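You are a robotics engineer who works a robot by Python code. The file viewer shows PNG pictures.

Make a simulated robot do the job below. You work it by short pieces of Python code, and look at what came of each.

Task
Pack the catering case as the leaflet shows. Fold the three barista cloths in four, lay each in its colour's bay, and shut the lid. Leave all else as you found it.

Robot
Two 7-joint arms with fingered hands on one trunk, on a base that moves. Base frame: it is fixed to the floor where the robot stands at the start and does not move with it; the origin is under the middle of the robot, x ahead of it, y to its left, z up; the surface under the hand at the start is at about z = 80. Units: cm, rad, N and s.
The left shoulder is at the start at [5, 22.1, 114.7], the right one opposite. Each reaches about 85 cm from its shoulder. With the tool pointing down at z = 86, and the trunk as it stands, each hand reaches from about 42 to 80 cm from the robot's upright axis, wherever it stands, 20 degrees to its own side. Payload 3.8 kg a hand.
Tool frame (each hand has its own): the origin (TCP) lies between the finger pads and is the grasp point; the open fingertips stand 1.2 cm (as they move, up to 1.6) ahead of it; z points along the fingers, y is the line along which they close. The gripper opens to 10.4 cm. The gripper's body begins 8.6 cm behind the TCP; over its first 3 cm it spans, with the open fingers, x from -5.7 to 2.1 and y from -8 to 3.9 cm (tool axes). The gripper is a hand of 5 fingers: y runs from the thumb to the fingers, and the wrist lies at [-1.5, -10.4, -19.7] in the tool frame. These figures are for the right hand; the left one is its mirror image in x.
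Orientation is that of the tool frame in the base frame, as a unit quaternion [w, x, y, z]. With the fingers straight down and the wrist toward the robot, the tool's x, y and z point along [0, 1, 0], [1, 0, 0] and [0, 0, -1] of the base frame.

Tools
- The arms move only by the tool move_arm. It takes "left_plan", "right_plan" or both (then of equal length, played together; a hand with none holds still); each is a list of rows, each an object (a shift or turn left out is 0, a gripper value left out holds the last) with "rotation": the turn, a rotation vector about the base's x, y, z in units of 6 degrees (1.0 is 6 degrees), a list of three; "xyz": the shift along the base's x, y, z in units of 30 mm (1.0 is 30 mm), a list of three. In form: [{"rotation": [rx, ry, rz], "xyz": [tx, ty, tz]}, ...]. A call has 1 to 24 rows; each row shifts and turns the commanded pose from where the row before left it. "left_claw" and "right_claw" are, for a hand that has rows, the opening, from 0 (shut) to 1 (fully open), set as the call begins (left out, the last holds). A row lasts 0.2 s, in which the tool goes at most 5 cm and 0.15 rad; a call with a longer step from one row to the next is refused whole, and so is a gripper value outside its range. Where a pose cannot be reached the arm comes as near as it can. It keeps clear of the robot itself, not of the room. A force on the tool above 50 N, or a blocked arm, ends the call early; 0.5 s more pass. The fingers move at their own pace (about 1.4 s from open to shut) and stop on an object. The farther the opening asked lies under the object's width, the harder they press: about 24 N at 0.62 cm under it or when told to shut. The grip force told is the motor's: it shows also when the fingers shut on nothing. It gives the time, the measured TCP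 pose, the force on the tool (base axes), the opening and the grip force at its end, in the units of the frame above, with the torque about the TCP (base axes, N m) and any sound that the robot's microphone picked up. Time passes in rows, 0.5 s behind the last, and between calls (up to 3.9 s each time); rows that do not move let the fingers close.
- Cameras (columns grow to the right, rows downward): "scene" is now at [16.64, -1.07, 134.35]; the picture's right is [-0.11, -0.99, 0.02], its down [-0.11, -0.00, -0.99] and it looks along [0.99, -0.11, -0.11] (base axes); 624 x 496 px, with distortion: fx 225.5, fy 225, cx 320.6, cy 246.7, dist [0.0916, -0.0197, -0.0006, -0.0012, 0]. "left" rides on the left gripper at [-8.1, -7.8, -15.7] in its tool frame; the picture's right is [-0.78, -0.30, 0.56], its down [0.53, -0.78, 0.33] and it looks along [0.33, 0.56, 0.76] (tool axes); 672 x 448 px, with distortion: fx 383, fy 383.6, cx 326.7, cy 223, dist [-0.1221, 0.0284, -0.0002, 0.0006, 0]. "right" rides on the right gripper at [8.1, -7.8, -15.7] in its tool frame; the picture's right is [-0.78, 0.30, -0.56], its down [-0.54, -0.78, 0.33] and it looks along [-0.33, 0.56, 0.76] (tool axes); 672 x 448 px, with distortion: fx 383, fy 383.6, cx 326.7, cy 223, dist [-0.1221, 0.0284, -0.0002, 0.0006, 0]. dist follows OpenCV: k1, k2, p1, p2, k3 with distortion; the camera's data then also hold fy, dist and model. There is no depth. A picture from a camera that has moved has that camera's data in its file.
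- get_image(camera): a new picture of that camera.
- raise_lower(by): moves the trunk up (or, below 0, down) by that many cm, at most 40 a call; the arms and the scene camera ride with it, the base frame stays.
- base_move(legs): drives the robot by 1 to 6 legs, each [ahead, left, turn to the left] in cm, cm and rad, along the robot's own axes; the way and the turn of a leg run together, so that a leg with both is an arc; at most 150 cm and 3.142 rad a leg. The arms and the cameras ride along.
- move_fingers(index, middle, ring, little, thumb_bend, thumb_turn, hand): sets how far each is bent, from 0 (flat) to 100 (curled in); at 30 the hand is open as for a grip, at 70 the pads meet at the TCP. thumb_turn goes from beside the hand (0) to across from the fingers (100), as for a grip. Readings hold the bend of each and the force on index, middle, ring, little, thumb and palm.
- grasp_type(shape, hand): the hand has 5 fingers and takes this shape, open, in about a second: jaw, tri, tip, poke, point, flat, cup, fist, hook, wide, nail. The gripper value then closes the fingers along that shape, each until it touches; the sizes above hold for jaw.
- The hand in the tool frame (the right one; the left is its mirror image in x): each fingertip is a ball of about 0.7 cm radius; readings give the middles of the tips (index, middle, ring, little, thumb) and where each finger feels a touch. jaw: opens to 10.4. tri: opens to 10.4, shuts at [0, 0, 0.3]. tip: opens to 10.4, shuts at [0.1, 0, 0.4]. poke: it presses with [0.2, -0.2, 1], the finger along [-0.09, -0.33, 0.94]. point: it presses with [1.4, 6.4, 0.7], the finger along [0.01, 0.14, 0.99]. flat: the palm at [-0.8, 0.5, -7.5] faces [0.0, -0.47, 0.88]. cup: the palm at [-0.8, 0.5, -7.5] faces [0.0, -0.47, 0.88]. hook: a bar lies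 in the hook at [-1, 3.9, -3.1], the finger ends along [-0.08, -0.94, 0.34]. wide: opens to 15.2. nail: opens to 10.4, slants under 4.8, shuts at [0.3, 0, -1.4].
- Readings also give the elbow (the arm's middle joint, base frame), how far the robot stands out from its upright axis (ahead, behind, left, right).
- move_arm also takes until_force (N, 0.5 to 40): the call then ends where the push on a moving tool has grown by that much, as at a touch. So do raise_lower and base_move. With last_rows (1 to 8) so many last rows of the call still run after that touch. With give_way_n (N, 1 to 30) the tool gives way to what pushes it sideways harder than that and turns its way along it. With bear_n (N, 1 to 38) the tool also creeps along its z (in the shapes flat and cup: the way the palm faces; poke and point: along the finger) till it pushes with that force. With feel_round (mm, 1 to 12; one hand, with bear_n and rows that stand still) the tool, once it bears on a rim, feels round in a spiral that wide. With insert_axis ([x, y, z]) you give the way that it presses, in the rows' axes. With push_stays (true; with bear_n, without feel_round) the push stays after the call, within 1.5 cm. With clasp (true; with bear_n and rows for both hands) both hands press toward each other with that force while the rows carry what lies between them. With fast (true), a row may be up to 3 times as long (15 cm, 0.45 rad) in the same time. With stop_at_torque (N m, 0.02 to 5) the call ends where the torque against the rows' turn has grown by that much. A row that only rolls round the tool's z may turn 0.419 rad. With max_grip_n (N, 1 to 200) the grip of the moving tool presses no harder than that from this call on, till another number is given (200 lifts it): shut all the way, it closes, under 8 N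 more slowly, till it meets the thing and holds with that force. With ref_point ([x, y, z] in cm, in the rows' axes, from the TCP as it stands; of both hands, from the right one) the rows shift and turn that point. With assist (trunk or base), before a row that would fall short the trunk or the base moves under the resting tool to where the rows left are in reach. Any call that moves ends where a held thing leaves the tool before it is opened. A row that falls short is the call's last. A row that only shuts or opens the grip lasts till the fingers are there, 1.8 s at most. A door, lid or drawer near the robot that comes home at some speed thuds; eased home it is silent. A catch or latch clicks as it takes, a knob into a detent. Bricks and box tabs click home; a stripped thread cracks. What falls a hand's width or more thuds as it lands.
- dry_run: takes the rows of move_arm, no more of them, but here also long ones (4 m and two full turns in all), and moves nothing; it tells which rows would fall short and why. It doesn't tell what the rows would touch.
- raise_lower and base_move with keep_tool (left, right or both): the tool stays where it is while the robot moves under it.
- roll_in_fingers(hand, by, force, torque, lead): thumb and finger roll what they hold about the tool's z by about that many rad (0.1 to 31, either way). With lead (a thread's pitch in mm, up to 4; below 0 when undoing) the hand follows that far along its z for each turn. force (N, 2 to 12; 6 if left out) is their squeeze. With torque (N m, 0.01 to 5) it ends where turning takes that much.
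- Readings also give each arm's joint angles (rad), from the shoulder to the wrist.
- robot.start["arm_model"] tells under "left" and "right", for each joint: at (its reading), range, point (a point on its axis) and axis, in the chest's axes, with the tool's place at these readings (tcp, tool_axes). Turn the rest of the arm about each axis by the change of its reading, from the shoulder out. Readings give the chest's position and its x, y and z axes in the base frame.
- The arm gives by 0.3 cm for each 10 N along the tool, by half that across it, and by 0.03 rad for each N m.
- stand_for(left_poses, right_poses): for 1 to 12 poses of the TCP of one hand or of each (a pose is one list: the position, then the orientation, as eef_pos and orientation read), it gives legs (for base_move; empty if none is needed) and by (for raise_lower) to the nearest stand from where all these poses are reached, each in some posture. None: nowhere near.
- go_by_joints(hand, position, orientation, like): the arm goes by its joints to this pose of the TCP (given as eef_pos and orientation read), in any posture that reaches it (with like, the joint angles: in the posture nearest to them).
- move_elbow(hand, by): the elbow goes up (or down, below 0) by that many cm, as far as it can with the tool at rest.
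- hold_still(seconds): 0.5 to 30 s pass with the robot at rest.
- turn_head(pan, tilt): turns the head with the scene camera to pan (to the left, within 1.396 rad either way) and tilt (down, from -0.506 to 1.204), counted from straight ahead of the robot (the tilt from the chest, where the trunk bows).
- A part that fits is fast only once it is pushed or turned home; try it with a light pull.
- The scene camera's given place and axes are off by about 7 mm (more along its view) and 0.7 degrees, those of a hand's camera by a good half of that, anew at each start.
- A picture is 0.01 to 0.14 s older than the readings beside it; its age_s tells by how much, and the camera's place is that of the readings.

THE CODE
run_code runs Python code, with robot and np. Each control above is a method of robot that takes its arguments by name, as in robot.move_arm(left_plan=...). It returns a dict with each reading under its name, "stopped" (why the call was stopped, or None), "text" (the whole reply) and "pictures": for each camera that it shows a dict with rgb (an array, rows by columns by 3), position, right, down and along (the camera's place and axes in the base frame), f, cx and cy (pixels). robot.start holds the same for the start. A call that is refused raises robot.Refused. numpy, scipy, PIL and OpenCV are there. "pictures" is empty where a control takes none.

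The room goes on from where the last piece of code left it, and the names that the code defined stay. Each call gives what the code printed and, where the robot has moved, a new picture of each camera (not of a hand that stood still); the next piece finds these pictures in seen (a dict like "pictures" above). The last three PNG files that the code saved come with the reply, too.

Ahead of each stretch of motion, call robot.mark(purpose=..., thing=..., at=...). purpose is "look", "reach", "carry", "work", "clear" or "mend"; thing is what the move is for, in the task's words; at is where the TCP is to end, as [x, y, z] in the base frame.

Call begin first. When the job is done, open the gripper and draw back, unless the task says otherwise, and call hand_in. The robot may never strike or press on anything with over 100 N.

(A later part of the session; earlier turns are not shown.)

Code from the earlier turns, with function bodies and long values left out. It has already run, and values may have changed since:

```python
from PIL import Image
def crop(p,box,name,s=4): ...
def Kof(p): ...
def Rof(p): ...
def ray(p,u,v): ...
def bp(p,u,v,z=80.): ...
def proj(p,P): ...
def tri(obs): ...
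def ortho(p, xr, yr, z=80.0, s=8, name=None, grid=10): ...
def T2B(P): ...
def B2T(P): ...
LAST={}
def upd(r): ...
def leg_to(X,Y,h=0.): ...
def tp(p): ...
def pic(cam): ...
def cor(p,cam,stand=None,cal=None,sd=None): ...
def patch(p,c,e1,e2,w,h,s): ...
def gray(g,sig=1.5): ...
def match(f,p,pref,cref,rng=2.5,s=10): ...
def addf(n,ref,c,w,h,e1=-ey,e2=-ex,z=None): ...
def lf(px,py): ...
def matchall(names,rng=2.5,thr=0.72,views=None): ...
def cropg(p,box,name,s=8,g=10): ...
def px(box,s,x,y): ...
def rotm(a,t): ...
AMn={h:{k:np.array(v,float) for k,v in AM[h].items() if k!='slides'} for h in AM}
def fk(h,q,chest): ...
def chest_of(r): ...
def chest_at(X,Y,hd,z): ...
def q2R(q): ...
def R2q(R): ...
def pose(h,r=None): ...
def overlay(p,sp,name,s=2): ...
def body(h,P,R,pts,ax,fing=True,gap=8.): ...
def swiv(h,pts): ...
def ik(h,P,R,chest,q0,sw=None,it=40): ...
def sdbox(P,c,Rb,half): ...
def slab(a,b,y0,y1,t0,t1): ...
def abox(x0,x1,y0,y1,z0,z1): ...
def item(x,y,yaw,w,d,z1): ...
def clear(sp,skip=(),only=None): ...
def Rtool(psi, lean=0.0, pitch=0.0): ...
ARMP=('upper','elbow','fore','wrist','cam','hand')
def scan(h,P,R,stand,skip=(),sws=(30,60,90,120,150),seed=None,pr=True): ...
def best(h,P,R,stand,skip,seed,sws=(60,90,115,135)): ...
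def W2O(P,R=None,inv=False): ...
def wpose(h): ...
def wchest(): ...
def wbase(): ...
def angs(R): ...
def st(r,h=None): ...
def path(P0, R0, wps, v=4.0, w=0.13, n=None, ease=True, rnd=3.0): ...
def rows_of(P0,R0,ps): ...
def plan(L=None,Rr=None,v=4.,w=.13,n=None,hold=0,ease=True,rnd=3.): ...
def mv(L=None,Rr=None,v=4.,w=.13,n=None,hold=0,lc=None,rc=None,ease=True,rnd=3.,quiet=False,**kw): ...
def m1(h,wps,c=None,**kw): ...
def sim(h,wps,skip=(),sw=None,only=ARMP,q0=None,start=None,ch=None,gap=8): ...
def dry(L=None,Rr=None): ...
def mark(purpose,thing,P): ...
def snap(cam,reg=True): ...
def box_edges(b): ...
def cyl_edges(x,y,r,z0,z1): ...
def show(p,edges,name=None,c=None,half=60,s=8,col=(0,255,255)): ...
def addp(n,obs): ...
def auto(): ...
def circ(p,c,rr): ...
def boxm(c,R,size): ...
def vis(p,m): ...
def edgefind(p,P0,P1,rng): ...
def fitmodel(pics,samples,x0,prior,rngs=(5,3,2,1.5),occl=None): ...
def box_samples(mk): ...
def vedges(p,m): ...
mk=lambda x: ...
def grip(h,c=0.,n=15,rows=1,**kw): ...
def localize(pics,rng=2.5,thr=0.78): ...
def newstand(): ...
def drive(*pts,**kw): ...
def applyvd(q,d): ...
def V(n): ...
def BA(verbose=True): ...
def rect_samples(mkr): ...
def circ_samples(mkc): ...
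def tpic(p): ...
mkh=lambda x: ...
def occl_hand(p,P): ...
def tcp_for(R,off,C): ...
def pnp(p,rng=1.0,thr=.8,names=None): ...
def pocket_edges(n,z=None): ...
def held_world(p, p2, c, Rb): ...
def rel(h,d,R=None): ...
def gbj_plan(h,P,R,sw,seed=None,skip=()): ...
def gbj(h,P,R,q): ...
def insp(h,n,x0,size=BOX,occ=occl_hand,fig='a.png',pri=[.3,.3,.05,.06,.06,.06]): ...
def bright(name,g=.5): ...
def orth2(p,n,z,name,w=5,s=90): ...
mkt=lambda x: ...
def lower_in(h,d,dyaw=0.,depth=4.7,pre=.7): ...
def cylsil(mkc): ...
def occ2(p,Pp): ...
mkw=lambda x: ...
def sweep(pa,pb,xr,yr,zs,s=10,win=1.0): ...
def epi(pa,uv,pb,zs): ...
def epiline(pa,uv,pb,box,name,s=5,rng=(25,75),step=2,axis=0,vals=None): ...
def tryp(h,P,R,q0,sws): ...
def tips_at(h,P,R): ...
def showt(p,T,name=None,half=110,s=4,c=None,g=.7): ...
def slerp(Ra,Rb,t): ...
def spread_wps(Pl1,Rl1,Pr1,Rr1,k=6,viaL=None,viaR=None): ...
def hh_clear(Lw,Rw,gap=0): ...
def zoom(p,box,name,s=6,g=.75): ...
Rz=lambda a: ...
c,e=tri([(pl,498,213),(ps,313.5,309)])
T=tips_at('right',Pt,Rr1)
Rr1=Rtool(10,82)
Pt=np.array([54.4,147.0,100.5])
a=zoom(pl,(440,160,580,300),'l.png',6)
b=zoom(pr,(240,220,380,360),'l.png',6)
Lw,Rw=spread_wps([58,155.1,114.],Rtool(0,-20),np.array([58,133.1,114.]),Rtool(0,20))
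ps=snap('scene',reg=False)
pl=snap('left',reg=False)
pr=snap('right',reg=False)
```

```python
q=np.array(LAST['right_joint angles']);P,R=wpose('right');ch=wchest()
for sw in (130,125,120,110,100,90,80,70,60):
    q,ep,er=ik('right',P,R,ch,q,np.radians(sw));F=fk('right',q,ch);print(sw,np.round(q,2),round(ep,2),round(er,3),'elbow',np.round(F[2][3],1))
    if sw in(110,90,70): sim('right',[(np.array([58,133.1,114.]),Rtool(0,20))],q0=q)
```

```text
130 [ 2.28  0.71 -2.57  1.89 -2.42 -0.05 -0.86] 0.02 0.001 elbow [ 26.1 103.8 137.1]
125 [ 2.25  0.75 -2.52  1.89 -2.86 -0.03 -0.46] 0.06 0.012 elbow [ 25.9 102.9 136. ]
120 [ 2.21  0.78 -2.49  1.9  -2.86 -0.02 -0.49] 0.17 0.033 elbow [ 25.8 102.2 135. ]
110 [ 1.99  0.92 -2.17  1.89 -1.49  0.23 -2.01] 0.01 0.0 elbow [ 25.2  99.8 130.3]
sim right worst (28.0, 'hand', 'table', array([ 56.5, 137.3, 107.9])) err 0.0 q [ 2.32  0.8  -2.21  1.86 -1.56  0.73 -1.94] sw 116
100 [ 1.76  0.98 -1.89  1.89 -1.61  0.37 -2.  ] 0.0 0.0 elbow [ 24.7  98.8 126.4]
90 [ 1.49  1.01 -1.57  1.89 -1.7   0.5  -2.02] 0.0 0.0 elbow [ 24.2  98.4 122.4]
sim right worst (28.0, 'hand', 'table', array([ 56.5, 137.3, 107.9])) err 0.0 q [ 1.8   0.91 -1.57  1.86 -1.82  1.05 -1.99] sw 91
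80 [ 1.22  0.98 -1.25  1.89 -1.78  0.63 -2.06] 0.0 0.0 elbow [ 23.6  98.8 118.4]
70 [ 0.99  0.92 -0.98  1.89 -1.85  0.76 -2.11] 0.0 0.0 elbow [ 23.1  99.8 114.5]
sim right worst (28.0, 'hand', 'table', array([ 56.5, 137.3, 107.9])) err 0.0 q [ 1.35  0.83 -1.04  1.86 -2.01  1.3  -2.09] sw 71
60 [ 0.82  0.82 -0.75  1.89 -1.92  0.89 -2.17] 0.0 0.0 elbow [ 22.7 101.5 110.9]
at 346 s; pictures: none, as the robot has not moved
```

```python
def sim(h,wps,skip=(),sw=None,only=ARMP,q0=None,start=None,ch=None,gap=8,quiet=False):
    q=np.array(LAST[h+'_joint angles'] if q0 is None else q0);ch=ch or wchest();worst=(99,);err=0;lo,hi=AMn[h]['range'].T;mg=9;m6=9
    for P,R in path(*(start or wpose(h)),wps,2.,.08,ease=False):
        q,ep,er=ik(h,P,R,ch,q,None if sw is None else np.radians(sw));F=fk(h,q,ch);c=clear(body(h,*F,gap=gap),skip,only);err=max(err,ep,er*20)
        mg=min(mg,np.minimum(q-lo,hi-q).min());m6=min(m6,abs(q[5]))
        if c[0]<worst[0]: worst=c+(np.round(P,1),)
    if not quiet: print('sim',h,'worst',worst,'err',round(err,2),'margin',round(mg,2),'min|q6|',round(m6,2),'q',np.round(q,2),'sw',round(np.degrees(swiv(h,F[2]))))
    SIM[h]=dict(err=err,margin=mg,clr=worst[0],q=q);return q
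SIM={}
def okay(L=None,Rr=None,clr=0.5,**k):
    good=True
    for h,w in(('left',L),('right',Rr)):
        if w is not None: sim(h,w,**k);good&=SIM[h]['err']<.3 and SIM[h]['clr']>clr
    pl_,_=plan(L,Rr,v=5,w=.2,ease=False)
    if len(list(pl_.values())[0])<=24:
        t=robot.dry_run(**pl_)['text'];
        if 'every row is in reach' not in t: print(t);good=False
    return good
mark('work','blue cloth: spread it between both hands',[58,133.1,114.])
r=upd(robot.move_elbow(hand='right',by=-16));st(r,'right')
Lw,Rw=spread_wps([58,155.1,114.],Rtool(0,-20),np.array([58,133.1,114.]),Rtool(0,20),k=3)
if okay(Lw,Rw):
    r=mv(L=Lw,Rr=Rw,v=2.5,w=.12,hold=2)
ps=snap('scene',reg=False);pl=snap('left',reg=False);pr=snap('right',reg=False)
zoom(ps,(230,200,410,370),'s.png',6)
```

```text
t 347.0 stopped: None | base [  4.24 144.1   -0.02] chest [  2.6 143.7 124.9]
  right [ 56.27 137.97 106.89] [  4.5 -47.6  -1.2] F [ 0.3  0.2 -0.4] gap 0.0 grip 19.6 ff [0.0, 0.1, 0.0, 0.0, 0.0, 0.0] 
     q [ 2.28  0.7  -2.57  1.89 -2.38 -0.05 -0.9 ] sw 130 clr (26.5, 'hand', 'table')
  > right hand out of reach, approached as far as the arm can: row 1
  > stops so far: 1
sim left worst (36.1, 'hand', 'table', array([ 58. , 155.1, 114. ])) err 0.0 margin 0.64 min|q6| 1.16 q [ 1.42  0.9  -1.11  1.88  1.18 -1.26  1.07] sw 75
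sim right worst (27.9, 'hand', 'table', array([ 56.5, 137.3, 107.9])) err 0.0 margin 0.12 min|q6| 0.18 q [ 2.5   0.67 -2.44  1.86 -1.4   0.57 -1.97] sw 128
right hand would fall short: row 1, 2, 3, 4, 5 (row 1: joint 3 at its end (1 is at the shoulder); short by 1.5 cm and 0.087 rad; another posture of the arm reaches the last pose; with assist the robot looks for a place from which the rows are in reach)
left fingertips at the last pose, as now bent (base frame): [[13.3, 161.5, 114.2], [13.0, 163.2, 113.3], [11.3, 166.9, 119.4], [10.8, 168.1, 119.5], [12.8, 162.4, 113.7]]
right fingertips at the last pose, as now bent (base frame): [[19.0, 142.3, 113.9], [19.4, 140.9, 113.4], [19.9, 136.9, 119.4], [20.1, 135.6, 119.3], [18.4, 141.4, 113.7]]
at 349 s; pictures: scene, s.png
```

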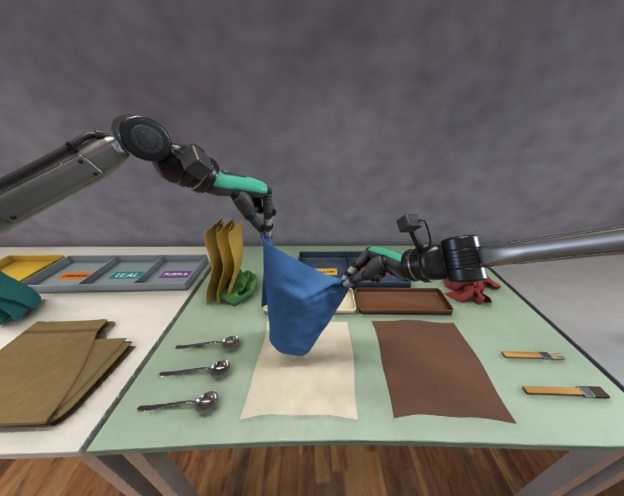

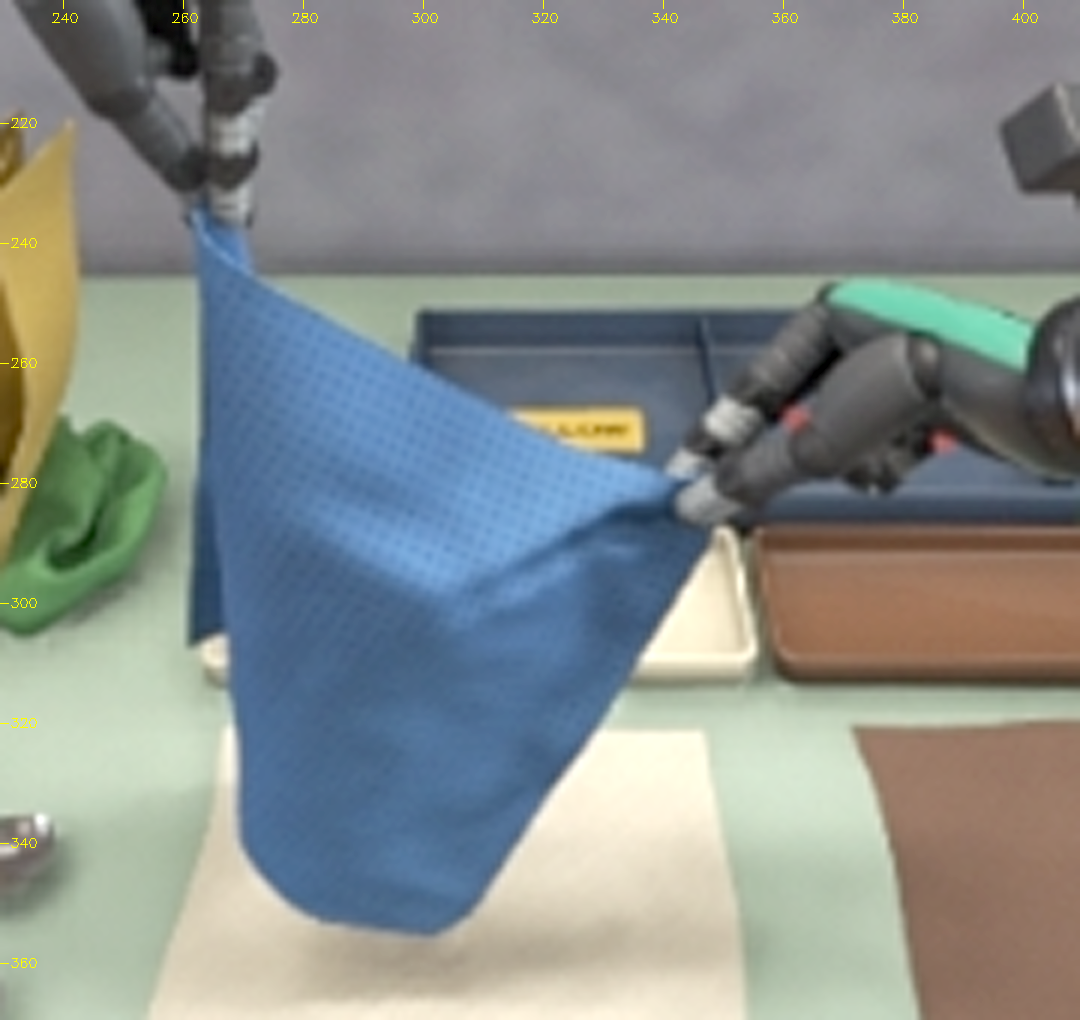

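```python
q=np.array(LAST['right_joint angles']);P,R=wpose('right');ch=wchest()
def drytxt(L=None,Rr=None,v=2.5,w=.12):
    pl_,_=plan(L,Rr,v=v,w=w);t=robot.dry_run(**pl_)['text'];return t.split('\n')[0] if 'every row' in t else t.split('fingertips')[0]
for d6 in (.3,.45):
  for d3 in (0,.15):
    q2=q.copy();q2[5]+=d6;q2[2]+=d3;P2,R2,_,_=fk('right',q2,ch);print(np.round(P2,1),np.round(R2,2).tolist())
    for Pm in (P2,P+[0,-1,1]):
        Rw=[(Pm,R2),(np.array([58,133.1,114.]),Rtool(0,20))]
        print(d6,d3,drytxt(Rr=Rw))
```

```text
[ 59.9 132.9 104.6] [[0.11, 0.99, 0.11], [0.79, -0.15, 0.59], [0.6, 0.02, -0.8]]
0.3 0 right hand would fall short: row 2 (row 2: joint 3, 5 at its end (1 is at the shoulder); short by 2.1 cm and 0.087 rad; another posture of the arm reaches the last pose; with assist the robot looks for a place from which the rows are in reach)
right 
0.3 0 every row is in reach
[ 60.6 138.2 111.2] [[-0.01, 0.99, 0.14], [0.74, -0.09, 0.67], [0.67, 0.11, -0.73]]
0.3 0.15 every row is in reach
0.3 0.15 every row is in reach
[ 61.3 130.  103.9] [[0.19, 0.96, 0.18], [0.83, -0.26, 0.49], [0.52, 0.06, -0.85]]
0.45 0 right hand would fall short: row 2 (row 2: joint 3, 5 at its end (1 is at the shoulder); short by 2.1 cm and 0.105 rad; another posture of the arm reaches the last pose; with assist the robot looks for a place from which the rows are in reach)
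right 
0.45 0 every row is in reach
[ 62.3 135.4 110.4] [[0.08, 0.97, 0.23], [0.79, -0.2, 0.58], [0.61, 0.13, -0.78]]
0.45 0.15 every row is in reach
0.45 0.15 every row is in reach
at 350 s; pictures: scene
```

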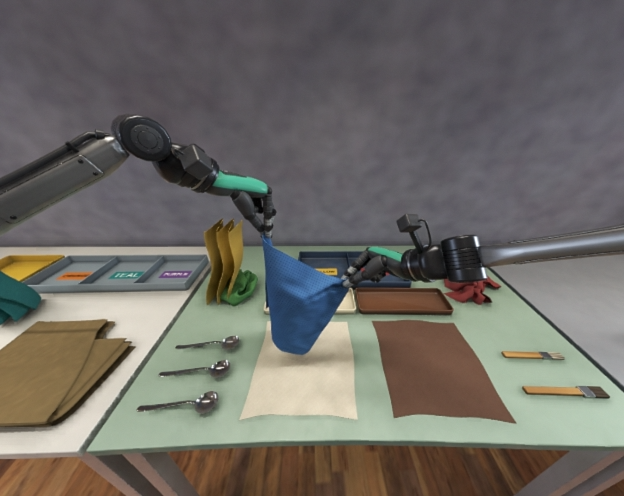

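```python
q2=q.copy();q2[5]+=.45;q2[2]+=.15;P2,R2,_,_=fk('right',q2,ch)
Rw=[(np.array([60.5,135.6,110.2]),R2),(np.array([58,133.1,114.]),Rtool(0,20))]
Lw=[(np.array([58,155.1,114.]),Rtool(0,-20))]
hh_clear(Lw,Rw);t=drytxt(Lw,Rw);print(t)
if 'every row' in t: r=mv(L=Lw,Rr=Rw,v=2.5,w=.12,hold=2)
ps=snap('scene',reg=False);pl=snap('left',reg=False);pr=snap('right',reg=False)
zoom(ps,(230,200,410,370),'s.png',6)
```

```text
hand-hand (np.float64(12.4), 'cam', 'cam', 10) dist 20.3 22.0
every row is in reach
t 352.4 stopped: None | base [  4.24 144.1   -0.02] chest [  2.7 143.6 124.8]
  left [ 58.07 155.11 113.93] [ 0.4 19.8 -0.3] F [-0.2  0.1 -0.3] gap 0.0 grip 19.5 ff [0.1, 0.0, 0.0, 0.0, 0.1, 0.1] 
     q [ 1.45  0.91 -1.15  1.88  1.2  -1.25  1.08] sw 76 clr (36.0, 'hand', 'table')
  right [ 58.04 133.17 113.88] [  0.1 -20.2  -0.2] F [-0.3  0.2 -0.4] gap 0.0 grip 19.8 ff [0.1, 0.0, 0.0, 0.1, 0.0, 0.0] 
     q [ 2.35  0.78 -2.24  1.86 -1.53  0.71 -1.94] sw 117 clr (36.0, 'hand', 'table')
  > left joints allow a turn about the tool's z of: [2.443, -2.443]
  > right joints allow a turn about the tool's z of: [2.443, -0.524]
  > stops so far: 1
at 353 s; pictures: scene, right, left, s.png
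```

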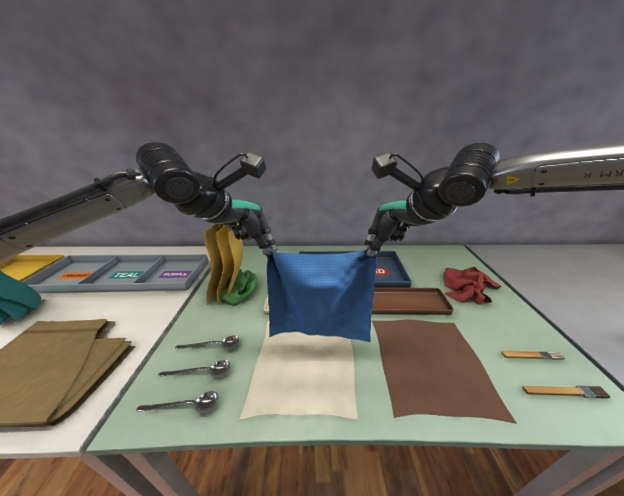

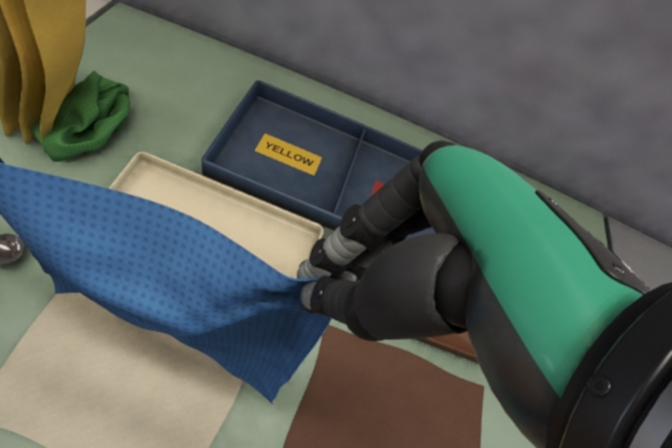

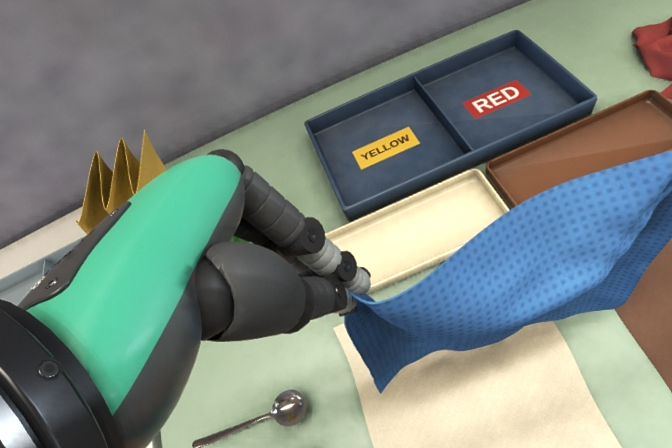

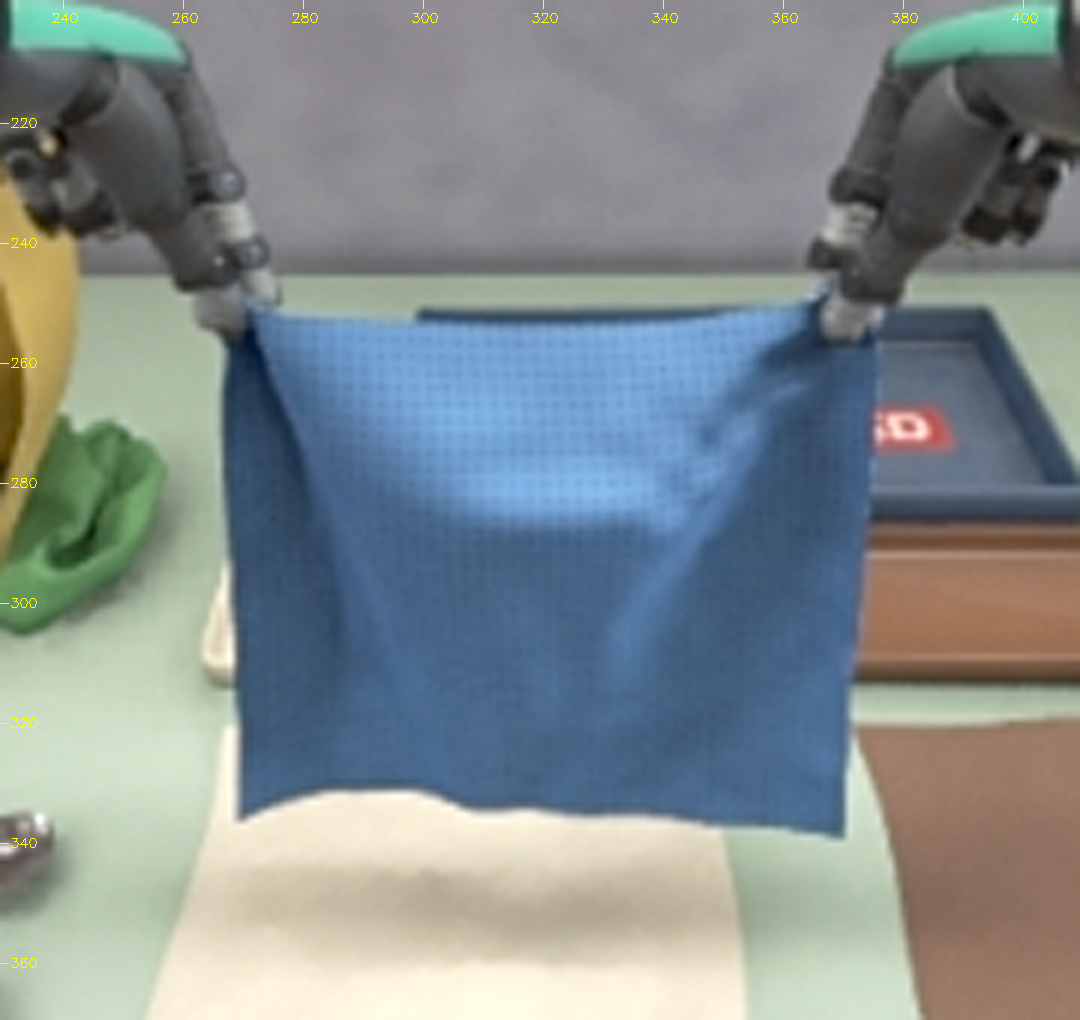

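```python
ps=snap('scene',reg=False);pl=snap('left',reg=False);pr=snap('right',reg=False)
a=zoom(pl,(310,260,430,410),'l.png',6);b=zoom(pr,(240,260,360,410),'l.png',6);Image.fromarray(np.hstack([a,b])).save('l.png')
zoom(ps,(240,225,400,350),'s.png',8);zoom(pr,(0,130,340,410),'r.png',3)
print(LAST['left_fingertips'],LAST['right_fingertips'])
```

```text
[[-1.09, -0.04, 0.23], [0.8, 0.2, 0.48], [2.49, -0.45, -6.57], [3.68, -0.62, -7.14], [-0.06, -0.3, 0.42]] [[0.81, 0.28, 0.38], [-0.83, 0.11, 0.36], [-2.49, -0.38, -6.54], [-3.72, -0.68, -6.98], [-0.02, -0.63, 0.39]]
at 353 s; pictures: l.png, s.png, r.png
```

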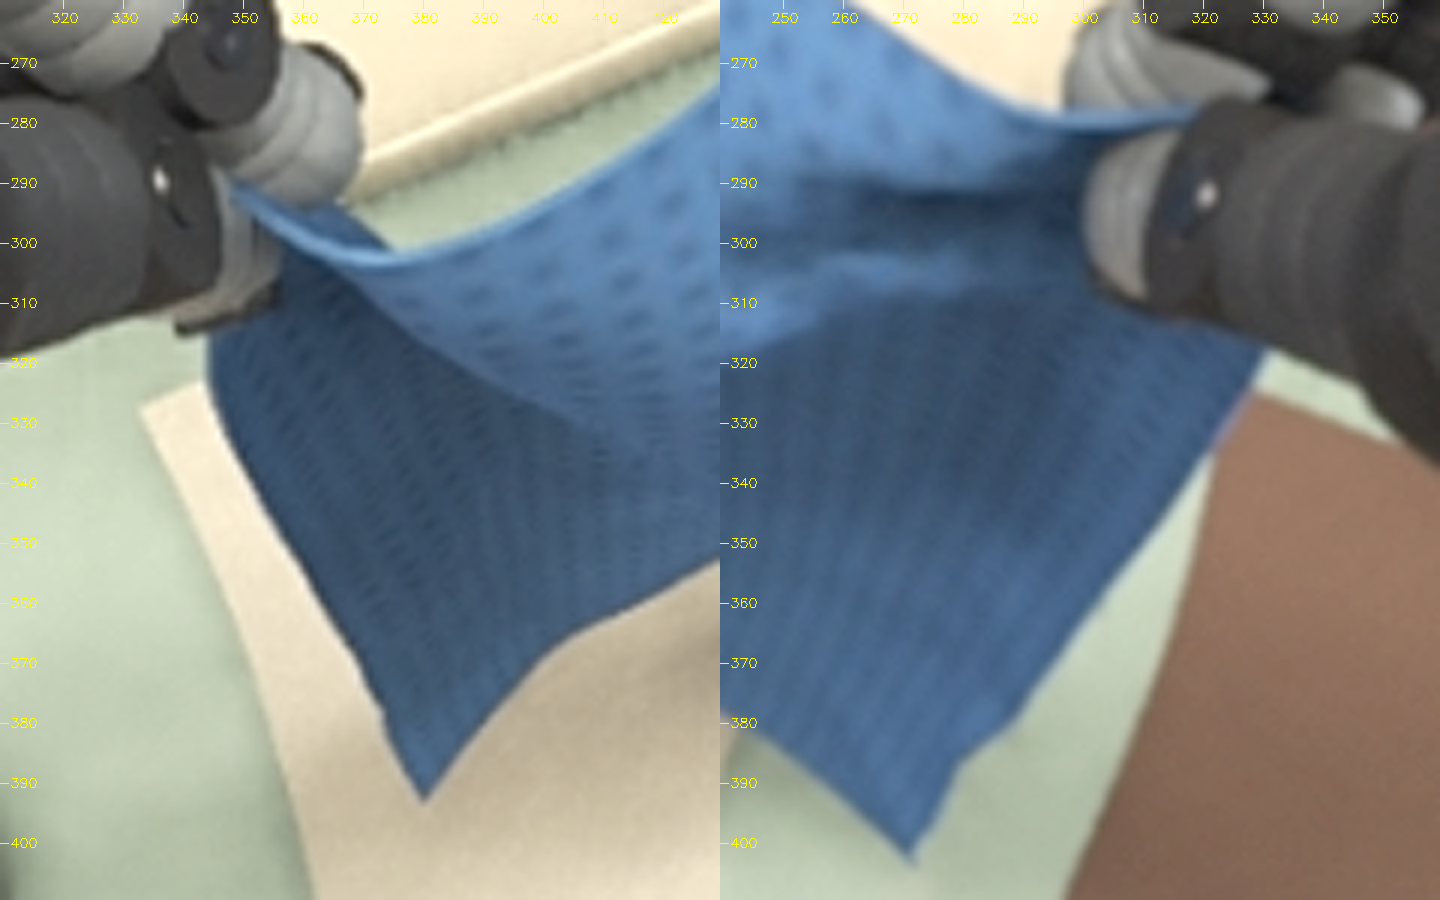

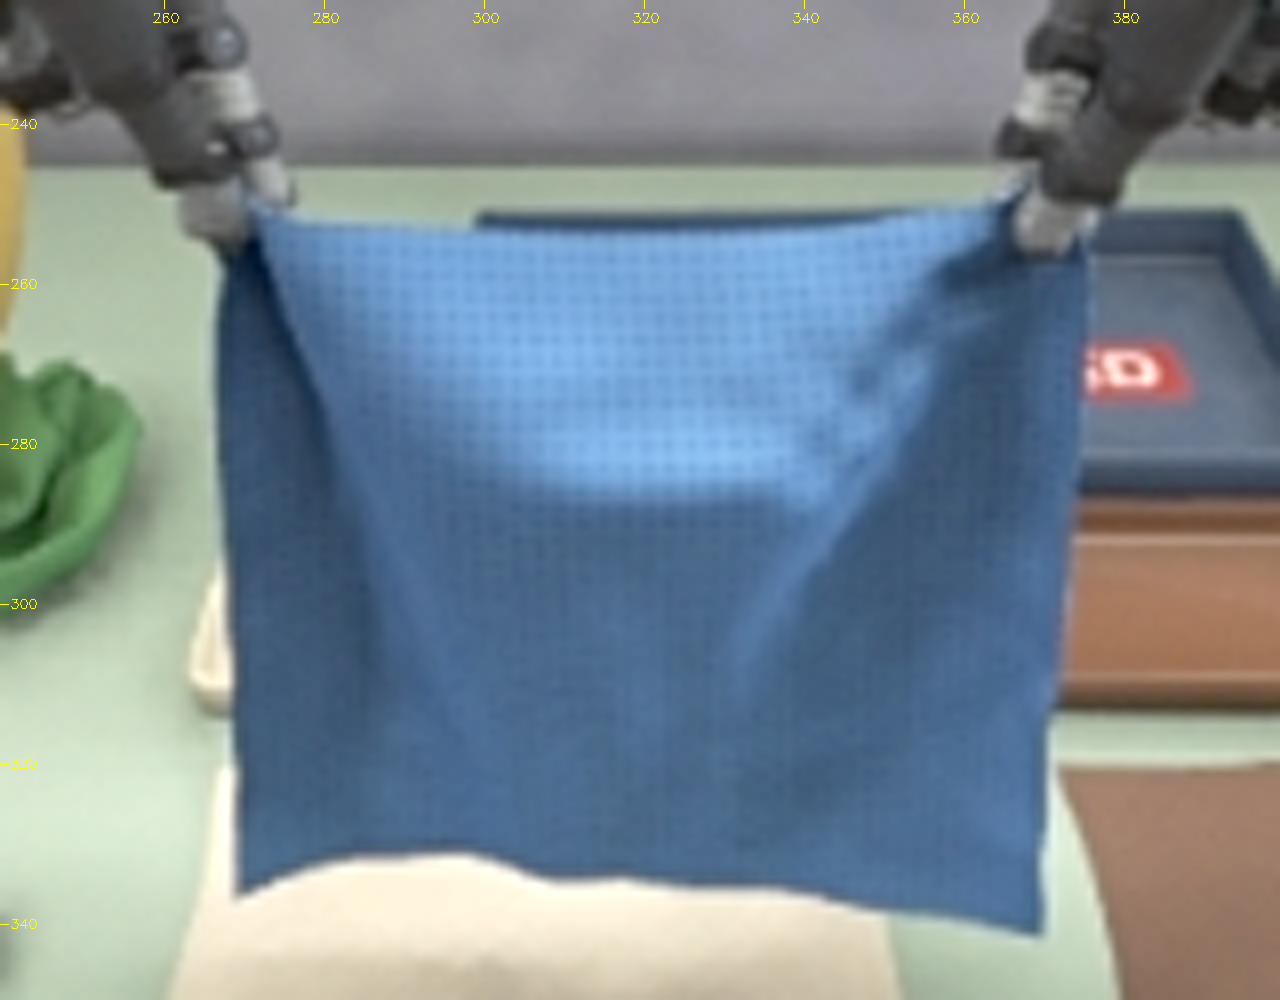

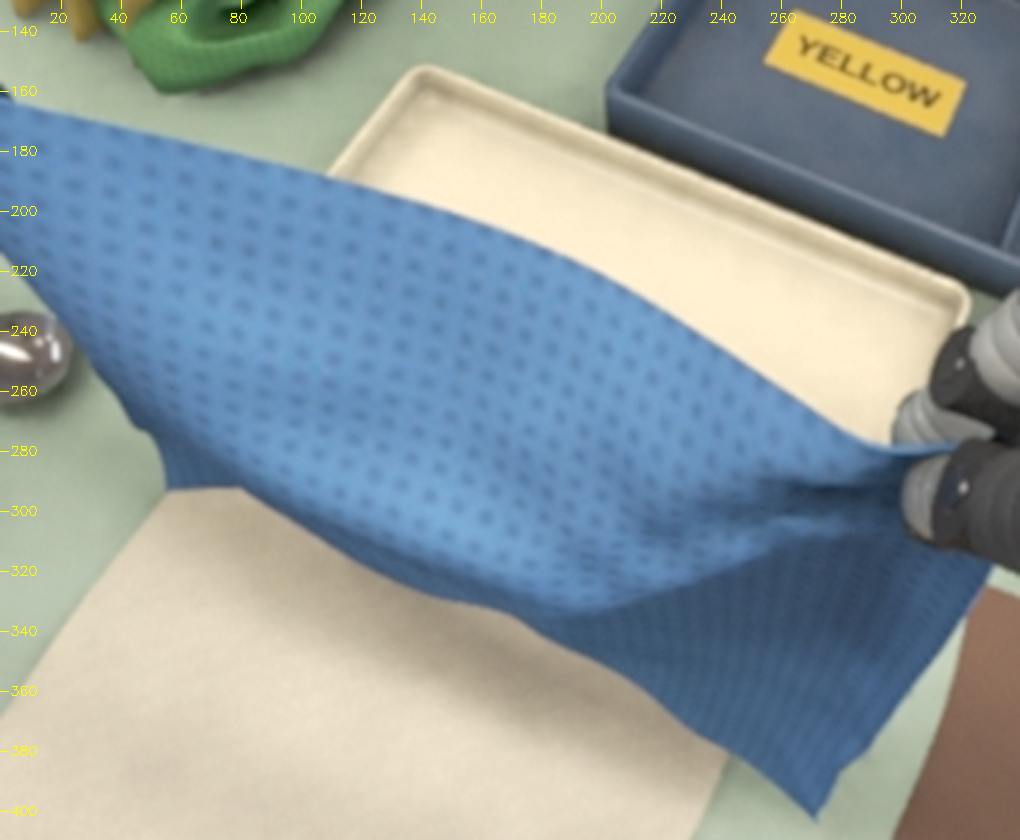

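```python
A_=tri([(pl,380,393),(ps,269.3,336.7),(pr,55,293.5)]);B_=tri([(ps,369.7,341.5),(pr,272,404)]);print(A_,B_,np.linalg.norm(A_[0]-B_[0]))
print(bp(V('S51'),*proj(V('S51'),np.array([60,71,80.]))[0],80))
im=ortho(V('s1'),(35,100),(45,115),80,14,'a.png',5)
im=ortho(V('l1'),(35,100),(45,115),80,14,'b.png',5)
```

```text
(array([ 56.62, 156.97,  87.49]), [array([ 0.5, -0.2]), array([-0.3, -0. ]), array([0.2, 0.1])]) (array([ 55.02, 130.67,  87.78]), [array([-0., -0.]), array([0.1, 0. ])]) 26.34534130010881
[60.01 71.   80.  ]
at 353 s; pictures: a.png, b.png
```

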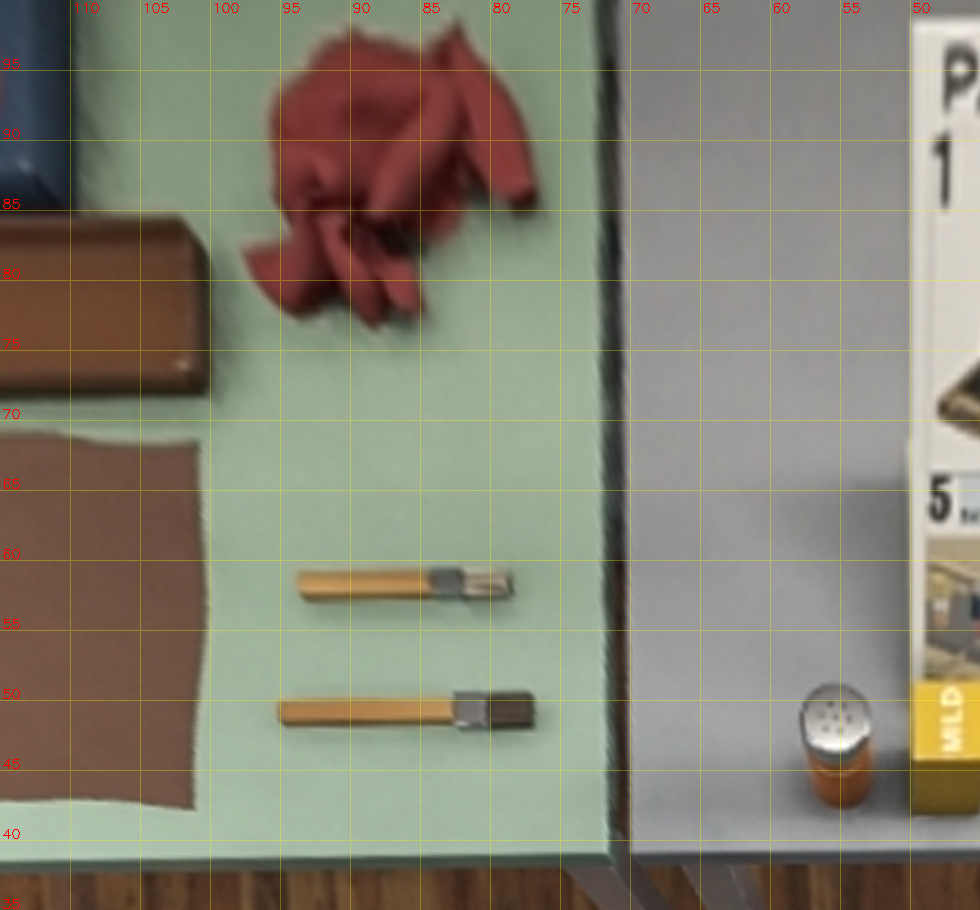

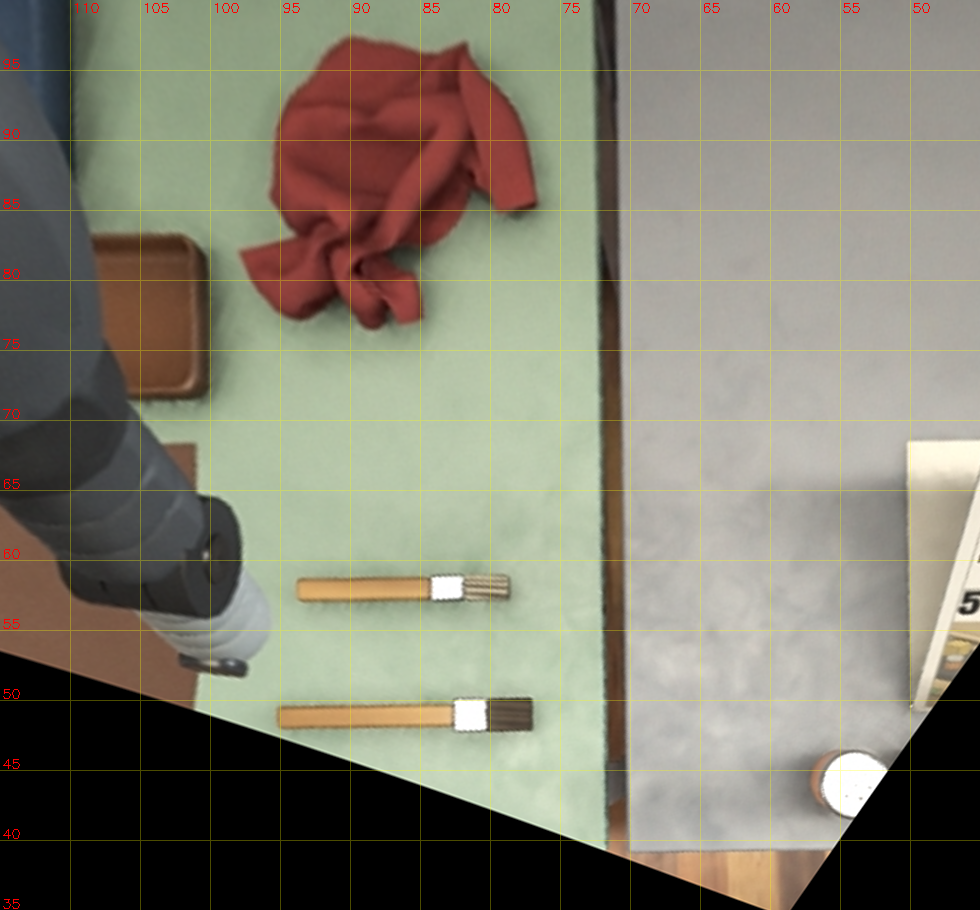

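```python
mark('carry','blue cloth to the free part of the table',[66,98,114])
r=drive((12.5,86.5,0.0))
ps=snap('scene');pl_=snap('left');pr=snap('right')
localize([ps,pl_,pr],3.0)
ps=V(ps['name']);pl_=V(pl_['name']);pr=V(pr['name'])
print(wbase(),wpose('left')[0],wpose('right')[0])
ortho(ps,(35,100),(45,115),80,14,'a.png',5)
```

```text
t 357.0 stopped: None | base [12.49 87.84 -0.  ] chest [ 10.8  87.4 124.7]
  left [ 65.93  99.92 114.05] [ 1.3 19.7 -0.2] F [-0.6 -0.8  0.1] gap 0.0 grip 20.0 ff [0.0, 0.0, 0.0, 0.0, 0.0, 0.0] 
     q [ 1.45  0.91 -1.15  1.88  1.2  -1.24  1.07] sw 76 clr (35.6, 'elbow', 'table')
  right [ 66.35  78.08 113.9 ] [  1.3 -20.2  -0.1] F [-0.7 -2.  -0.8] gap 0.0 grip 20.2 ff [0.0, 0.0, 0.0, 0.0, 0.0, 0.1] 
     q [ 2.35  0.78 -2.24  1.86 -1.54  0.71 -1.94] sw 117 clr (24.2, 'hand', 'leaflet')
  > stops so far: 1
loc [0.59, 1.168, -0.007] [('S115', 13), ('R117', 1)] med 0.08 max 0.6
(np.float64(12.365098916195544), np.float64(86.53587284973504), np.float64(-0.0005309050371097067)) [ 65.8   98.62 114.05] [ 66.22  76.78 113.9 ]
at 359 s; pictures: scene, right, left, a.png
```

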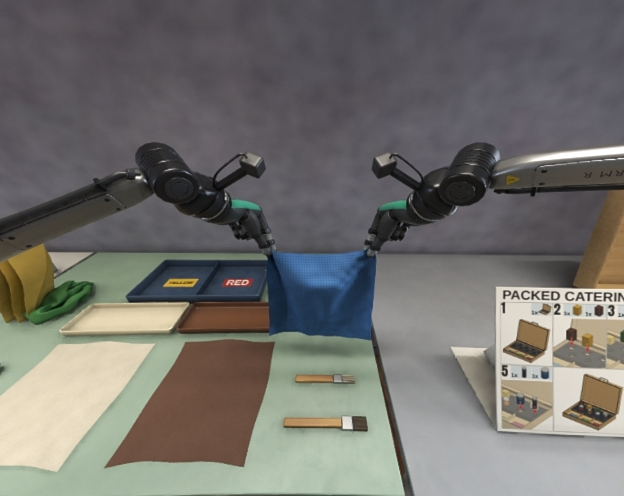

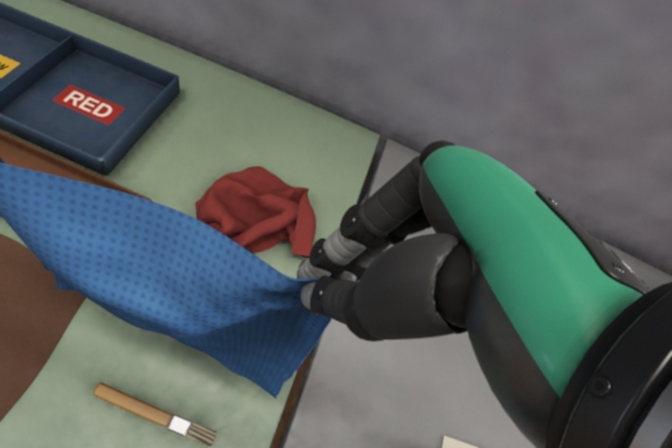

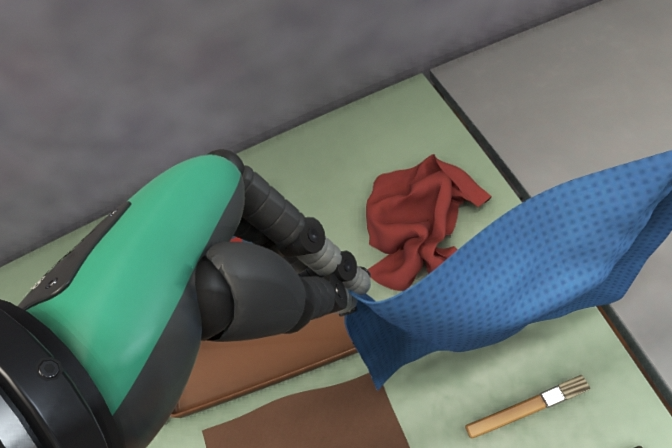

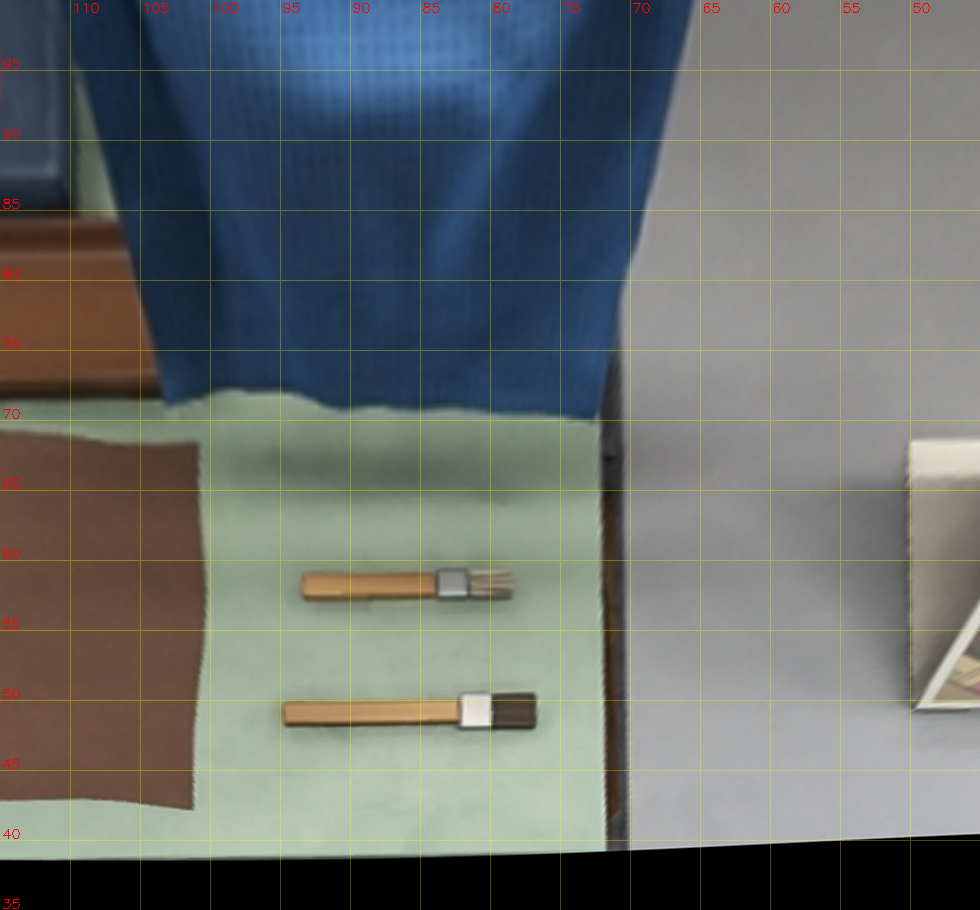

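```python
def two(pts,yc,d,lean=20):
    # pts: (X,z,pitch)
    return ([(np.array([x,yc+d/2,z]),Rtool(0,-lean,p)) for x,z,p in pts],[(np.array([x,yc-d/2,z]),Rtool(0,lean,p)) for x,z,p in pts])
yc,dd=86.4,23.7
Lw,Rw=two([(60.6,109,0),(61,106.8,0),(64.5,104.6,0),(76,93.3,0)],yc,dd)
L2,R2=two([(72,91.5,5),(67.5,87.5,10),(63.1,81.8,15)],yc,dd)
ok=okay(Lw+L2,Rw+R2,gap=0)
if ok:
    mark('work','blue cloth: lay down its lower half',Lw[-1][0])
    r=mv(L=Lw,Rr=Rw,v=1.6,w=.1,rnd=2.)
ps=snap('scene',reg=False);pl=snap('left',reg=False);pr=snap('right',reg=False)
zoom(ps,(240,270,410,400),'s.png',7)
```

```text
sim left worst (4.1, 'hand', 'table', array([63.1, 98.2, 81.8])) err 0.0 margin 0.41 min|q6| 0.67 q [ 0.67  0.85 -1.26  1.78 -0.05 -0.67  1.66] sw 75
sim right worst (2.9, 'hand', 'table', array([63.1, 74.6, 81.8])) err 1.15 margin 0.0 min|q6| 0.3 q [-0.06 -0.21  0.09  1.79 -2.86  0.82 -3.  ] sw -16
right hand would fall short: row 9, 10 (row 9: joint 5 at its end (1 is at the shoulder); short by 0.7 cm and 0.017 rad; another posture of the arm reaches the last pose; with assist the robot looks for a place from which the rows are in reach)
left fingertips at the last pose, as now bent (base frame): [[33.7, 109.7, 81.9], [33.4, 111.4, 81.1], [30.0, 114.5, 86.8], [29.4, 115.7, 86.8], [33.1, 110.6, 81.3]]
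right fingertips at the last pose, as now bent (base frame): [[39.9, 88.8, 81.9], [40.2, 87.3, 81.3], [39.0, 82.9, 87.0], [39.1, 81.7, 86.9], [39.3, 87.9, 81.4]]
at 359 s; pictures: scene, s.png
```

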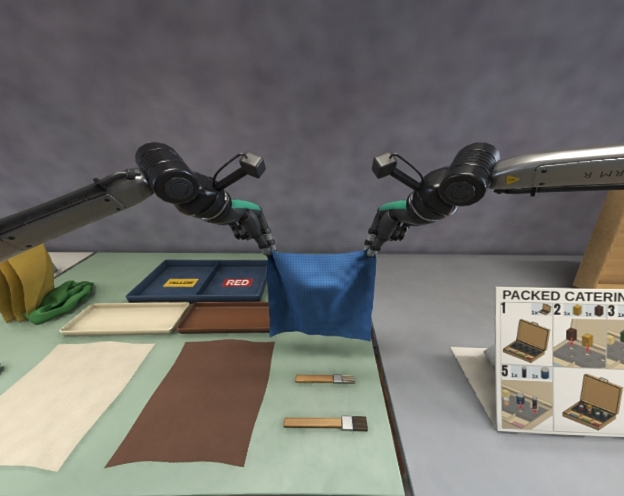

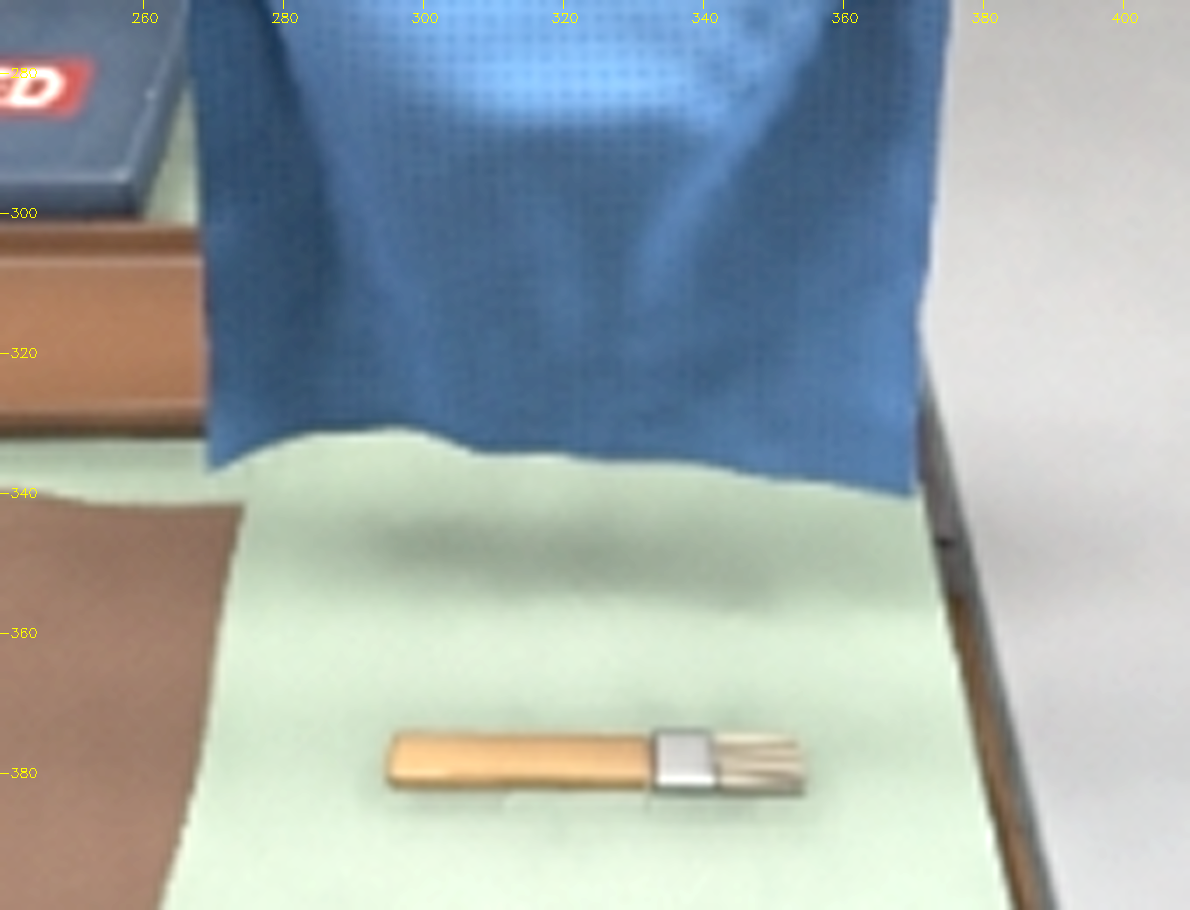

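```python
ch0=wchest()
for dz in (0,-5,-10):
  ch=(ch0[0]+[0,0,dz],ch0[1])
  for pt in (15,5,-5):
    for ln in (20,10):
        Lw,Rw=two([(60.6,109,0),(61,106.8,0),(64.5,104.6,0),(76,93.3,0),(72,91.5,pt/3),(67.5,87.5,pt*.66),(63.1,81.8,pt),(59,82,pt),(58,92,pt)],yc,dd,ln)
        P,R=wpose('right');print(dz,pt,ln,end=' ');sim('right',Rw,ch=ch,start=(P+[0,0,dz],R),gap=0)
```

```text
0 15 20 sim right worst (2.6, 'hand', 'table', array([60.6, 74.6, 81.9])) err 3.43 margin 0.0 min|q6| 0.3 q [-0.09  0.47 -0.21  2.2  -2.86  1.05 -2.45] sw 29
0 15 10 sim right worst (5.5, 'hand', 'table', array([60.6, 74.6, 81.9])) err 3.21 margin 0.0 min|q6| 0.46 q [ 2.04  0.62 -2.57  2.21 -2.86  0.99 -0.79] sw 128
0 5 20 sim right worst (4.1, 'hand', 'table', array([60.6, 74.6, 81.9])) err 0.02 margin 0.0 min|q6| 0.3 q [ 0.72  1.05 -1.09  2.16 -2.68  0.93 -1.77] sw 75
0 5 10 sim right worst (4.7, 'hand', 'table', array([60.6, 74.6, 81.9])) err 0.24 margin 0.0 min|q6| 0.46 q [ 1.48  0.99 -1.89  2.16 -2.67  1.   -1.48] sw 96
0 -5 20 sim right worst (3.8, 'hand', 'table', array([60.6, 74.6, 81.9])) err 0.02 margin 0.18 min|q6| 0.31 q [ 1.86  0.94 -2.27  2.06 -2.34  0.61 -1.47] sw 111
0 -5 10 sim right worst (4.4, 'hand', 'table', array([62.4, 74.6, 82. ])) err 0.02 margin 0.16 min|q6| 0.47 q [ 2.    0.76 -2.39  2.06 -2.3   0.73 -1.39] sw 119
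-5 15 20 sim right worst (2.2, 'hand', 'table', array([60.6, 74.6, 81.9])) err 3.18 margin 0.0 min|q6| 0.36 q [ 0.55  1.05 -0.89  2.3  -2.86  1.03 -1.72] sw 69
-5 15 10 sim right worst (5.3, 'hand', 'table', array([60.6, 74.6, 81.9])) err 1.82 margin 0.0 min|q6| 0.51 q [ 2.18  0.71 -2.57  2.3  -2.83  0.97 -0.85] sw 126
-5 5 20 sim right worst (4.1, 'hand', 'table', array([60.6, 74.6, 81.9])) err 0.01 margin 0.0 min|q6| 0.37 q [ 1.82  1.07 -2.13  2.23 -2.56  0.78 -1.36] sw 103
-5 5 10 sim right worst (4.7, 'hand', 'table', array([60.6, 74.6, 81.9])) err 0.0 margin 0.09 min|q6| 0.52 q [ 2.07  0.85 -2.36  2.23 -2.5   0.87 -1.26] sw 115
-5 -5 20 sim right worst (3.8, 'hand', 'table', array([60.6, 74.6, 81.9])) err 0.02 margin 0.19 min|q6| 0.38 q [ 2.07  0.95 -2.35  2.12 -2.16  0.62 -1.55] sw 113
-5 -5 10 sim right worst (4.3, 'hand', 'table', array([60.6, 74.6, 81.9])) err 0.02 margin 0.15 min|q6| 0.54 q [ 2.17  0.78 -2.42  2.12 -2.13  0.73 -1.48] sw 121
-10 15 20 sim right worst (4.4, 'hand', 'table', array([62.5, 74.6, 82. ])) err 0.92 margin 0.0 min|q6| 0.43 q [ 0.6   1.04 -0.78  2.36 -2.73  1.14 -1.78] sw 67
-10 15 10 sim right worst (5.1, 'hand', 'table', array([62.5, 74.6, 82. ])) err 0.7 margin 0.0 min|q6| 0.57 q [ 2.18  0.89 -2.38  2.36 -2.65  1.   -1.14] sw 115
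-10 5 20 sim right worst (4.1, 'hand', 'table', array([60.6, 74.6, 81.9])) err 0.03 margin 0.14 min|q6| 0.43 q [ 2.14  1.04 -2.3   2.28 -2.38  0.76 -1.37] sw 109
-10 5 10 sim right worst (4.7, 'hand', 'table', array([60.6, 74.6, 81.9])) err 0.02 margin 0.16 min|q6| 0.58 q [ 2.26  0.86 -2.4   2.27 -2.31  0.86 -1.34] sw 118
-10 -5 20 sim right worst (3.8, 'hand', 'table', array([60.6, 74.6, 81.9])) err 0.03 margin 0.16 min|q6| 0.44 q [ 2.26  0.94 -2.4   2.16 -1.95  0.64 -1.65] sw 115
-10 -5 10 sim right worst (4.3, 'hand', 'table', array([60.6, 74.6, 81.9])) err 0.02 margin 0.13 min|q6| 0.59 q [ 2.32  0.79 -2.43  2.15 -1.93  0.75 -1.6 ] sw 122
at 359 s; pictures: none, as the robot has not moved
```

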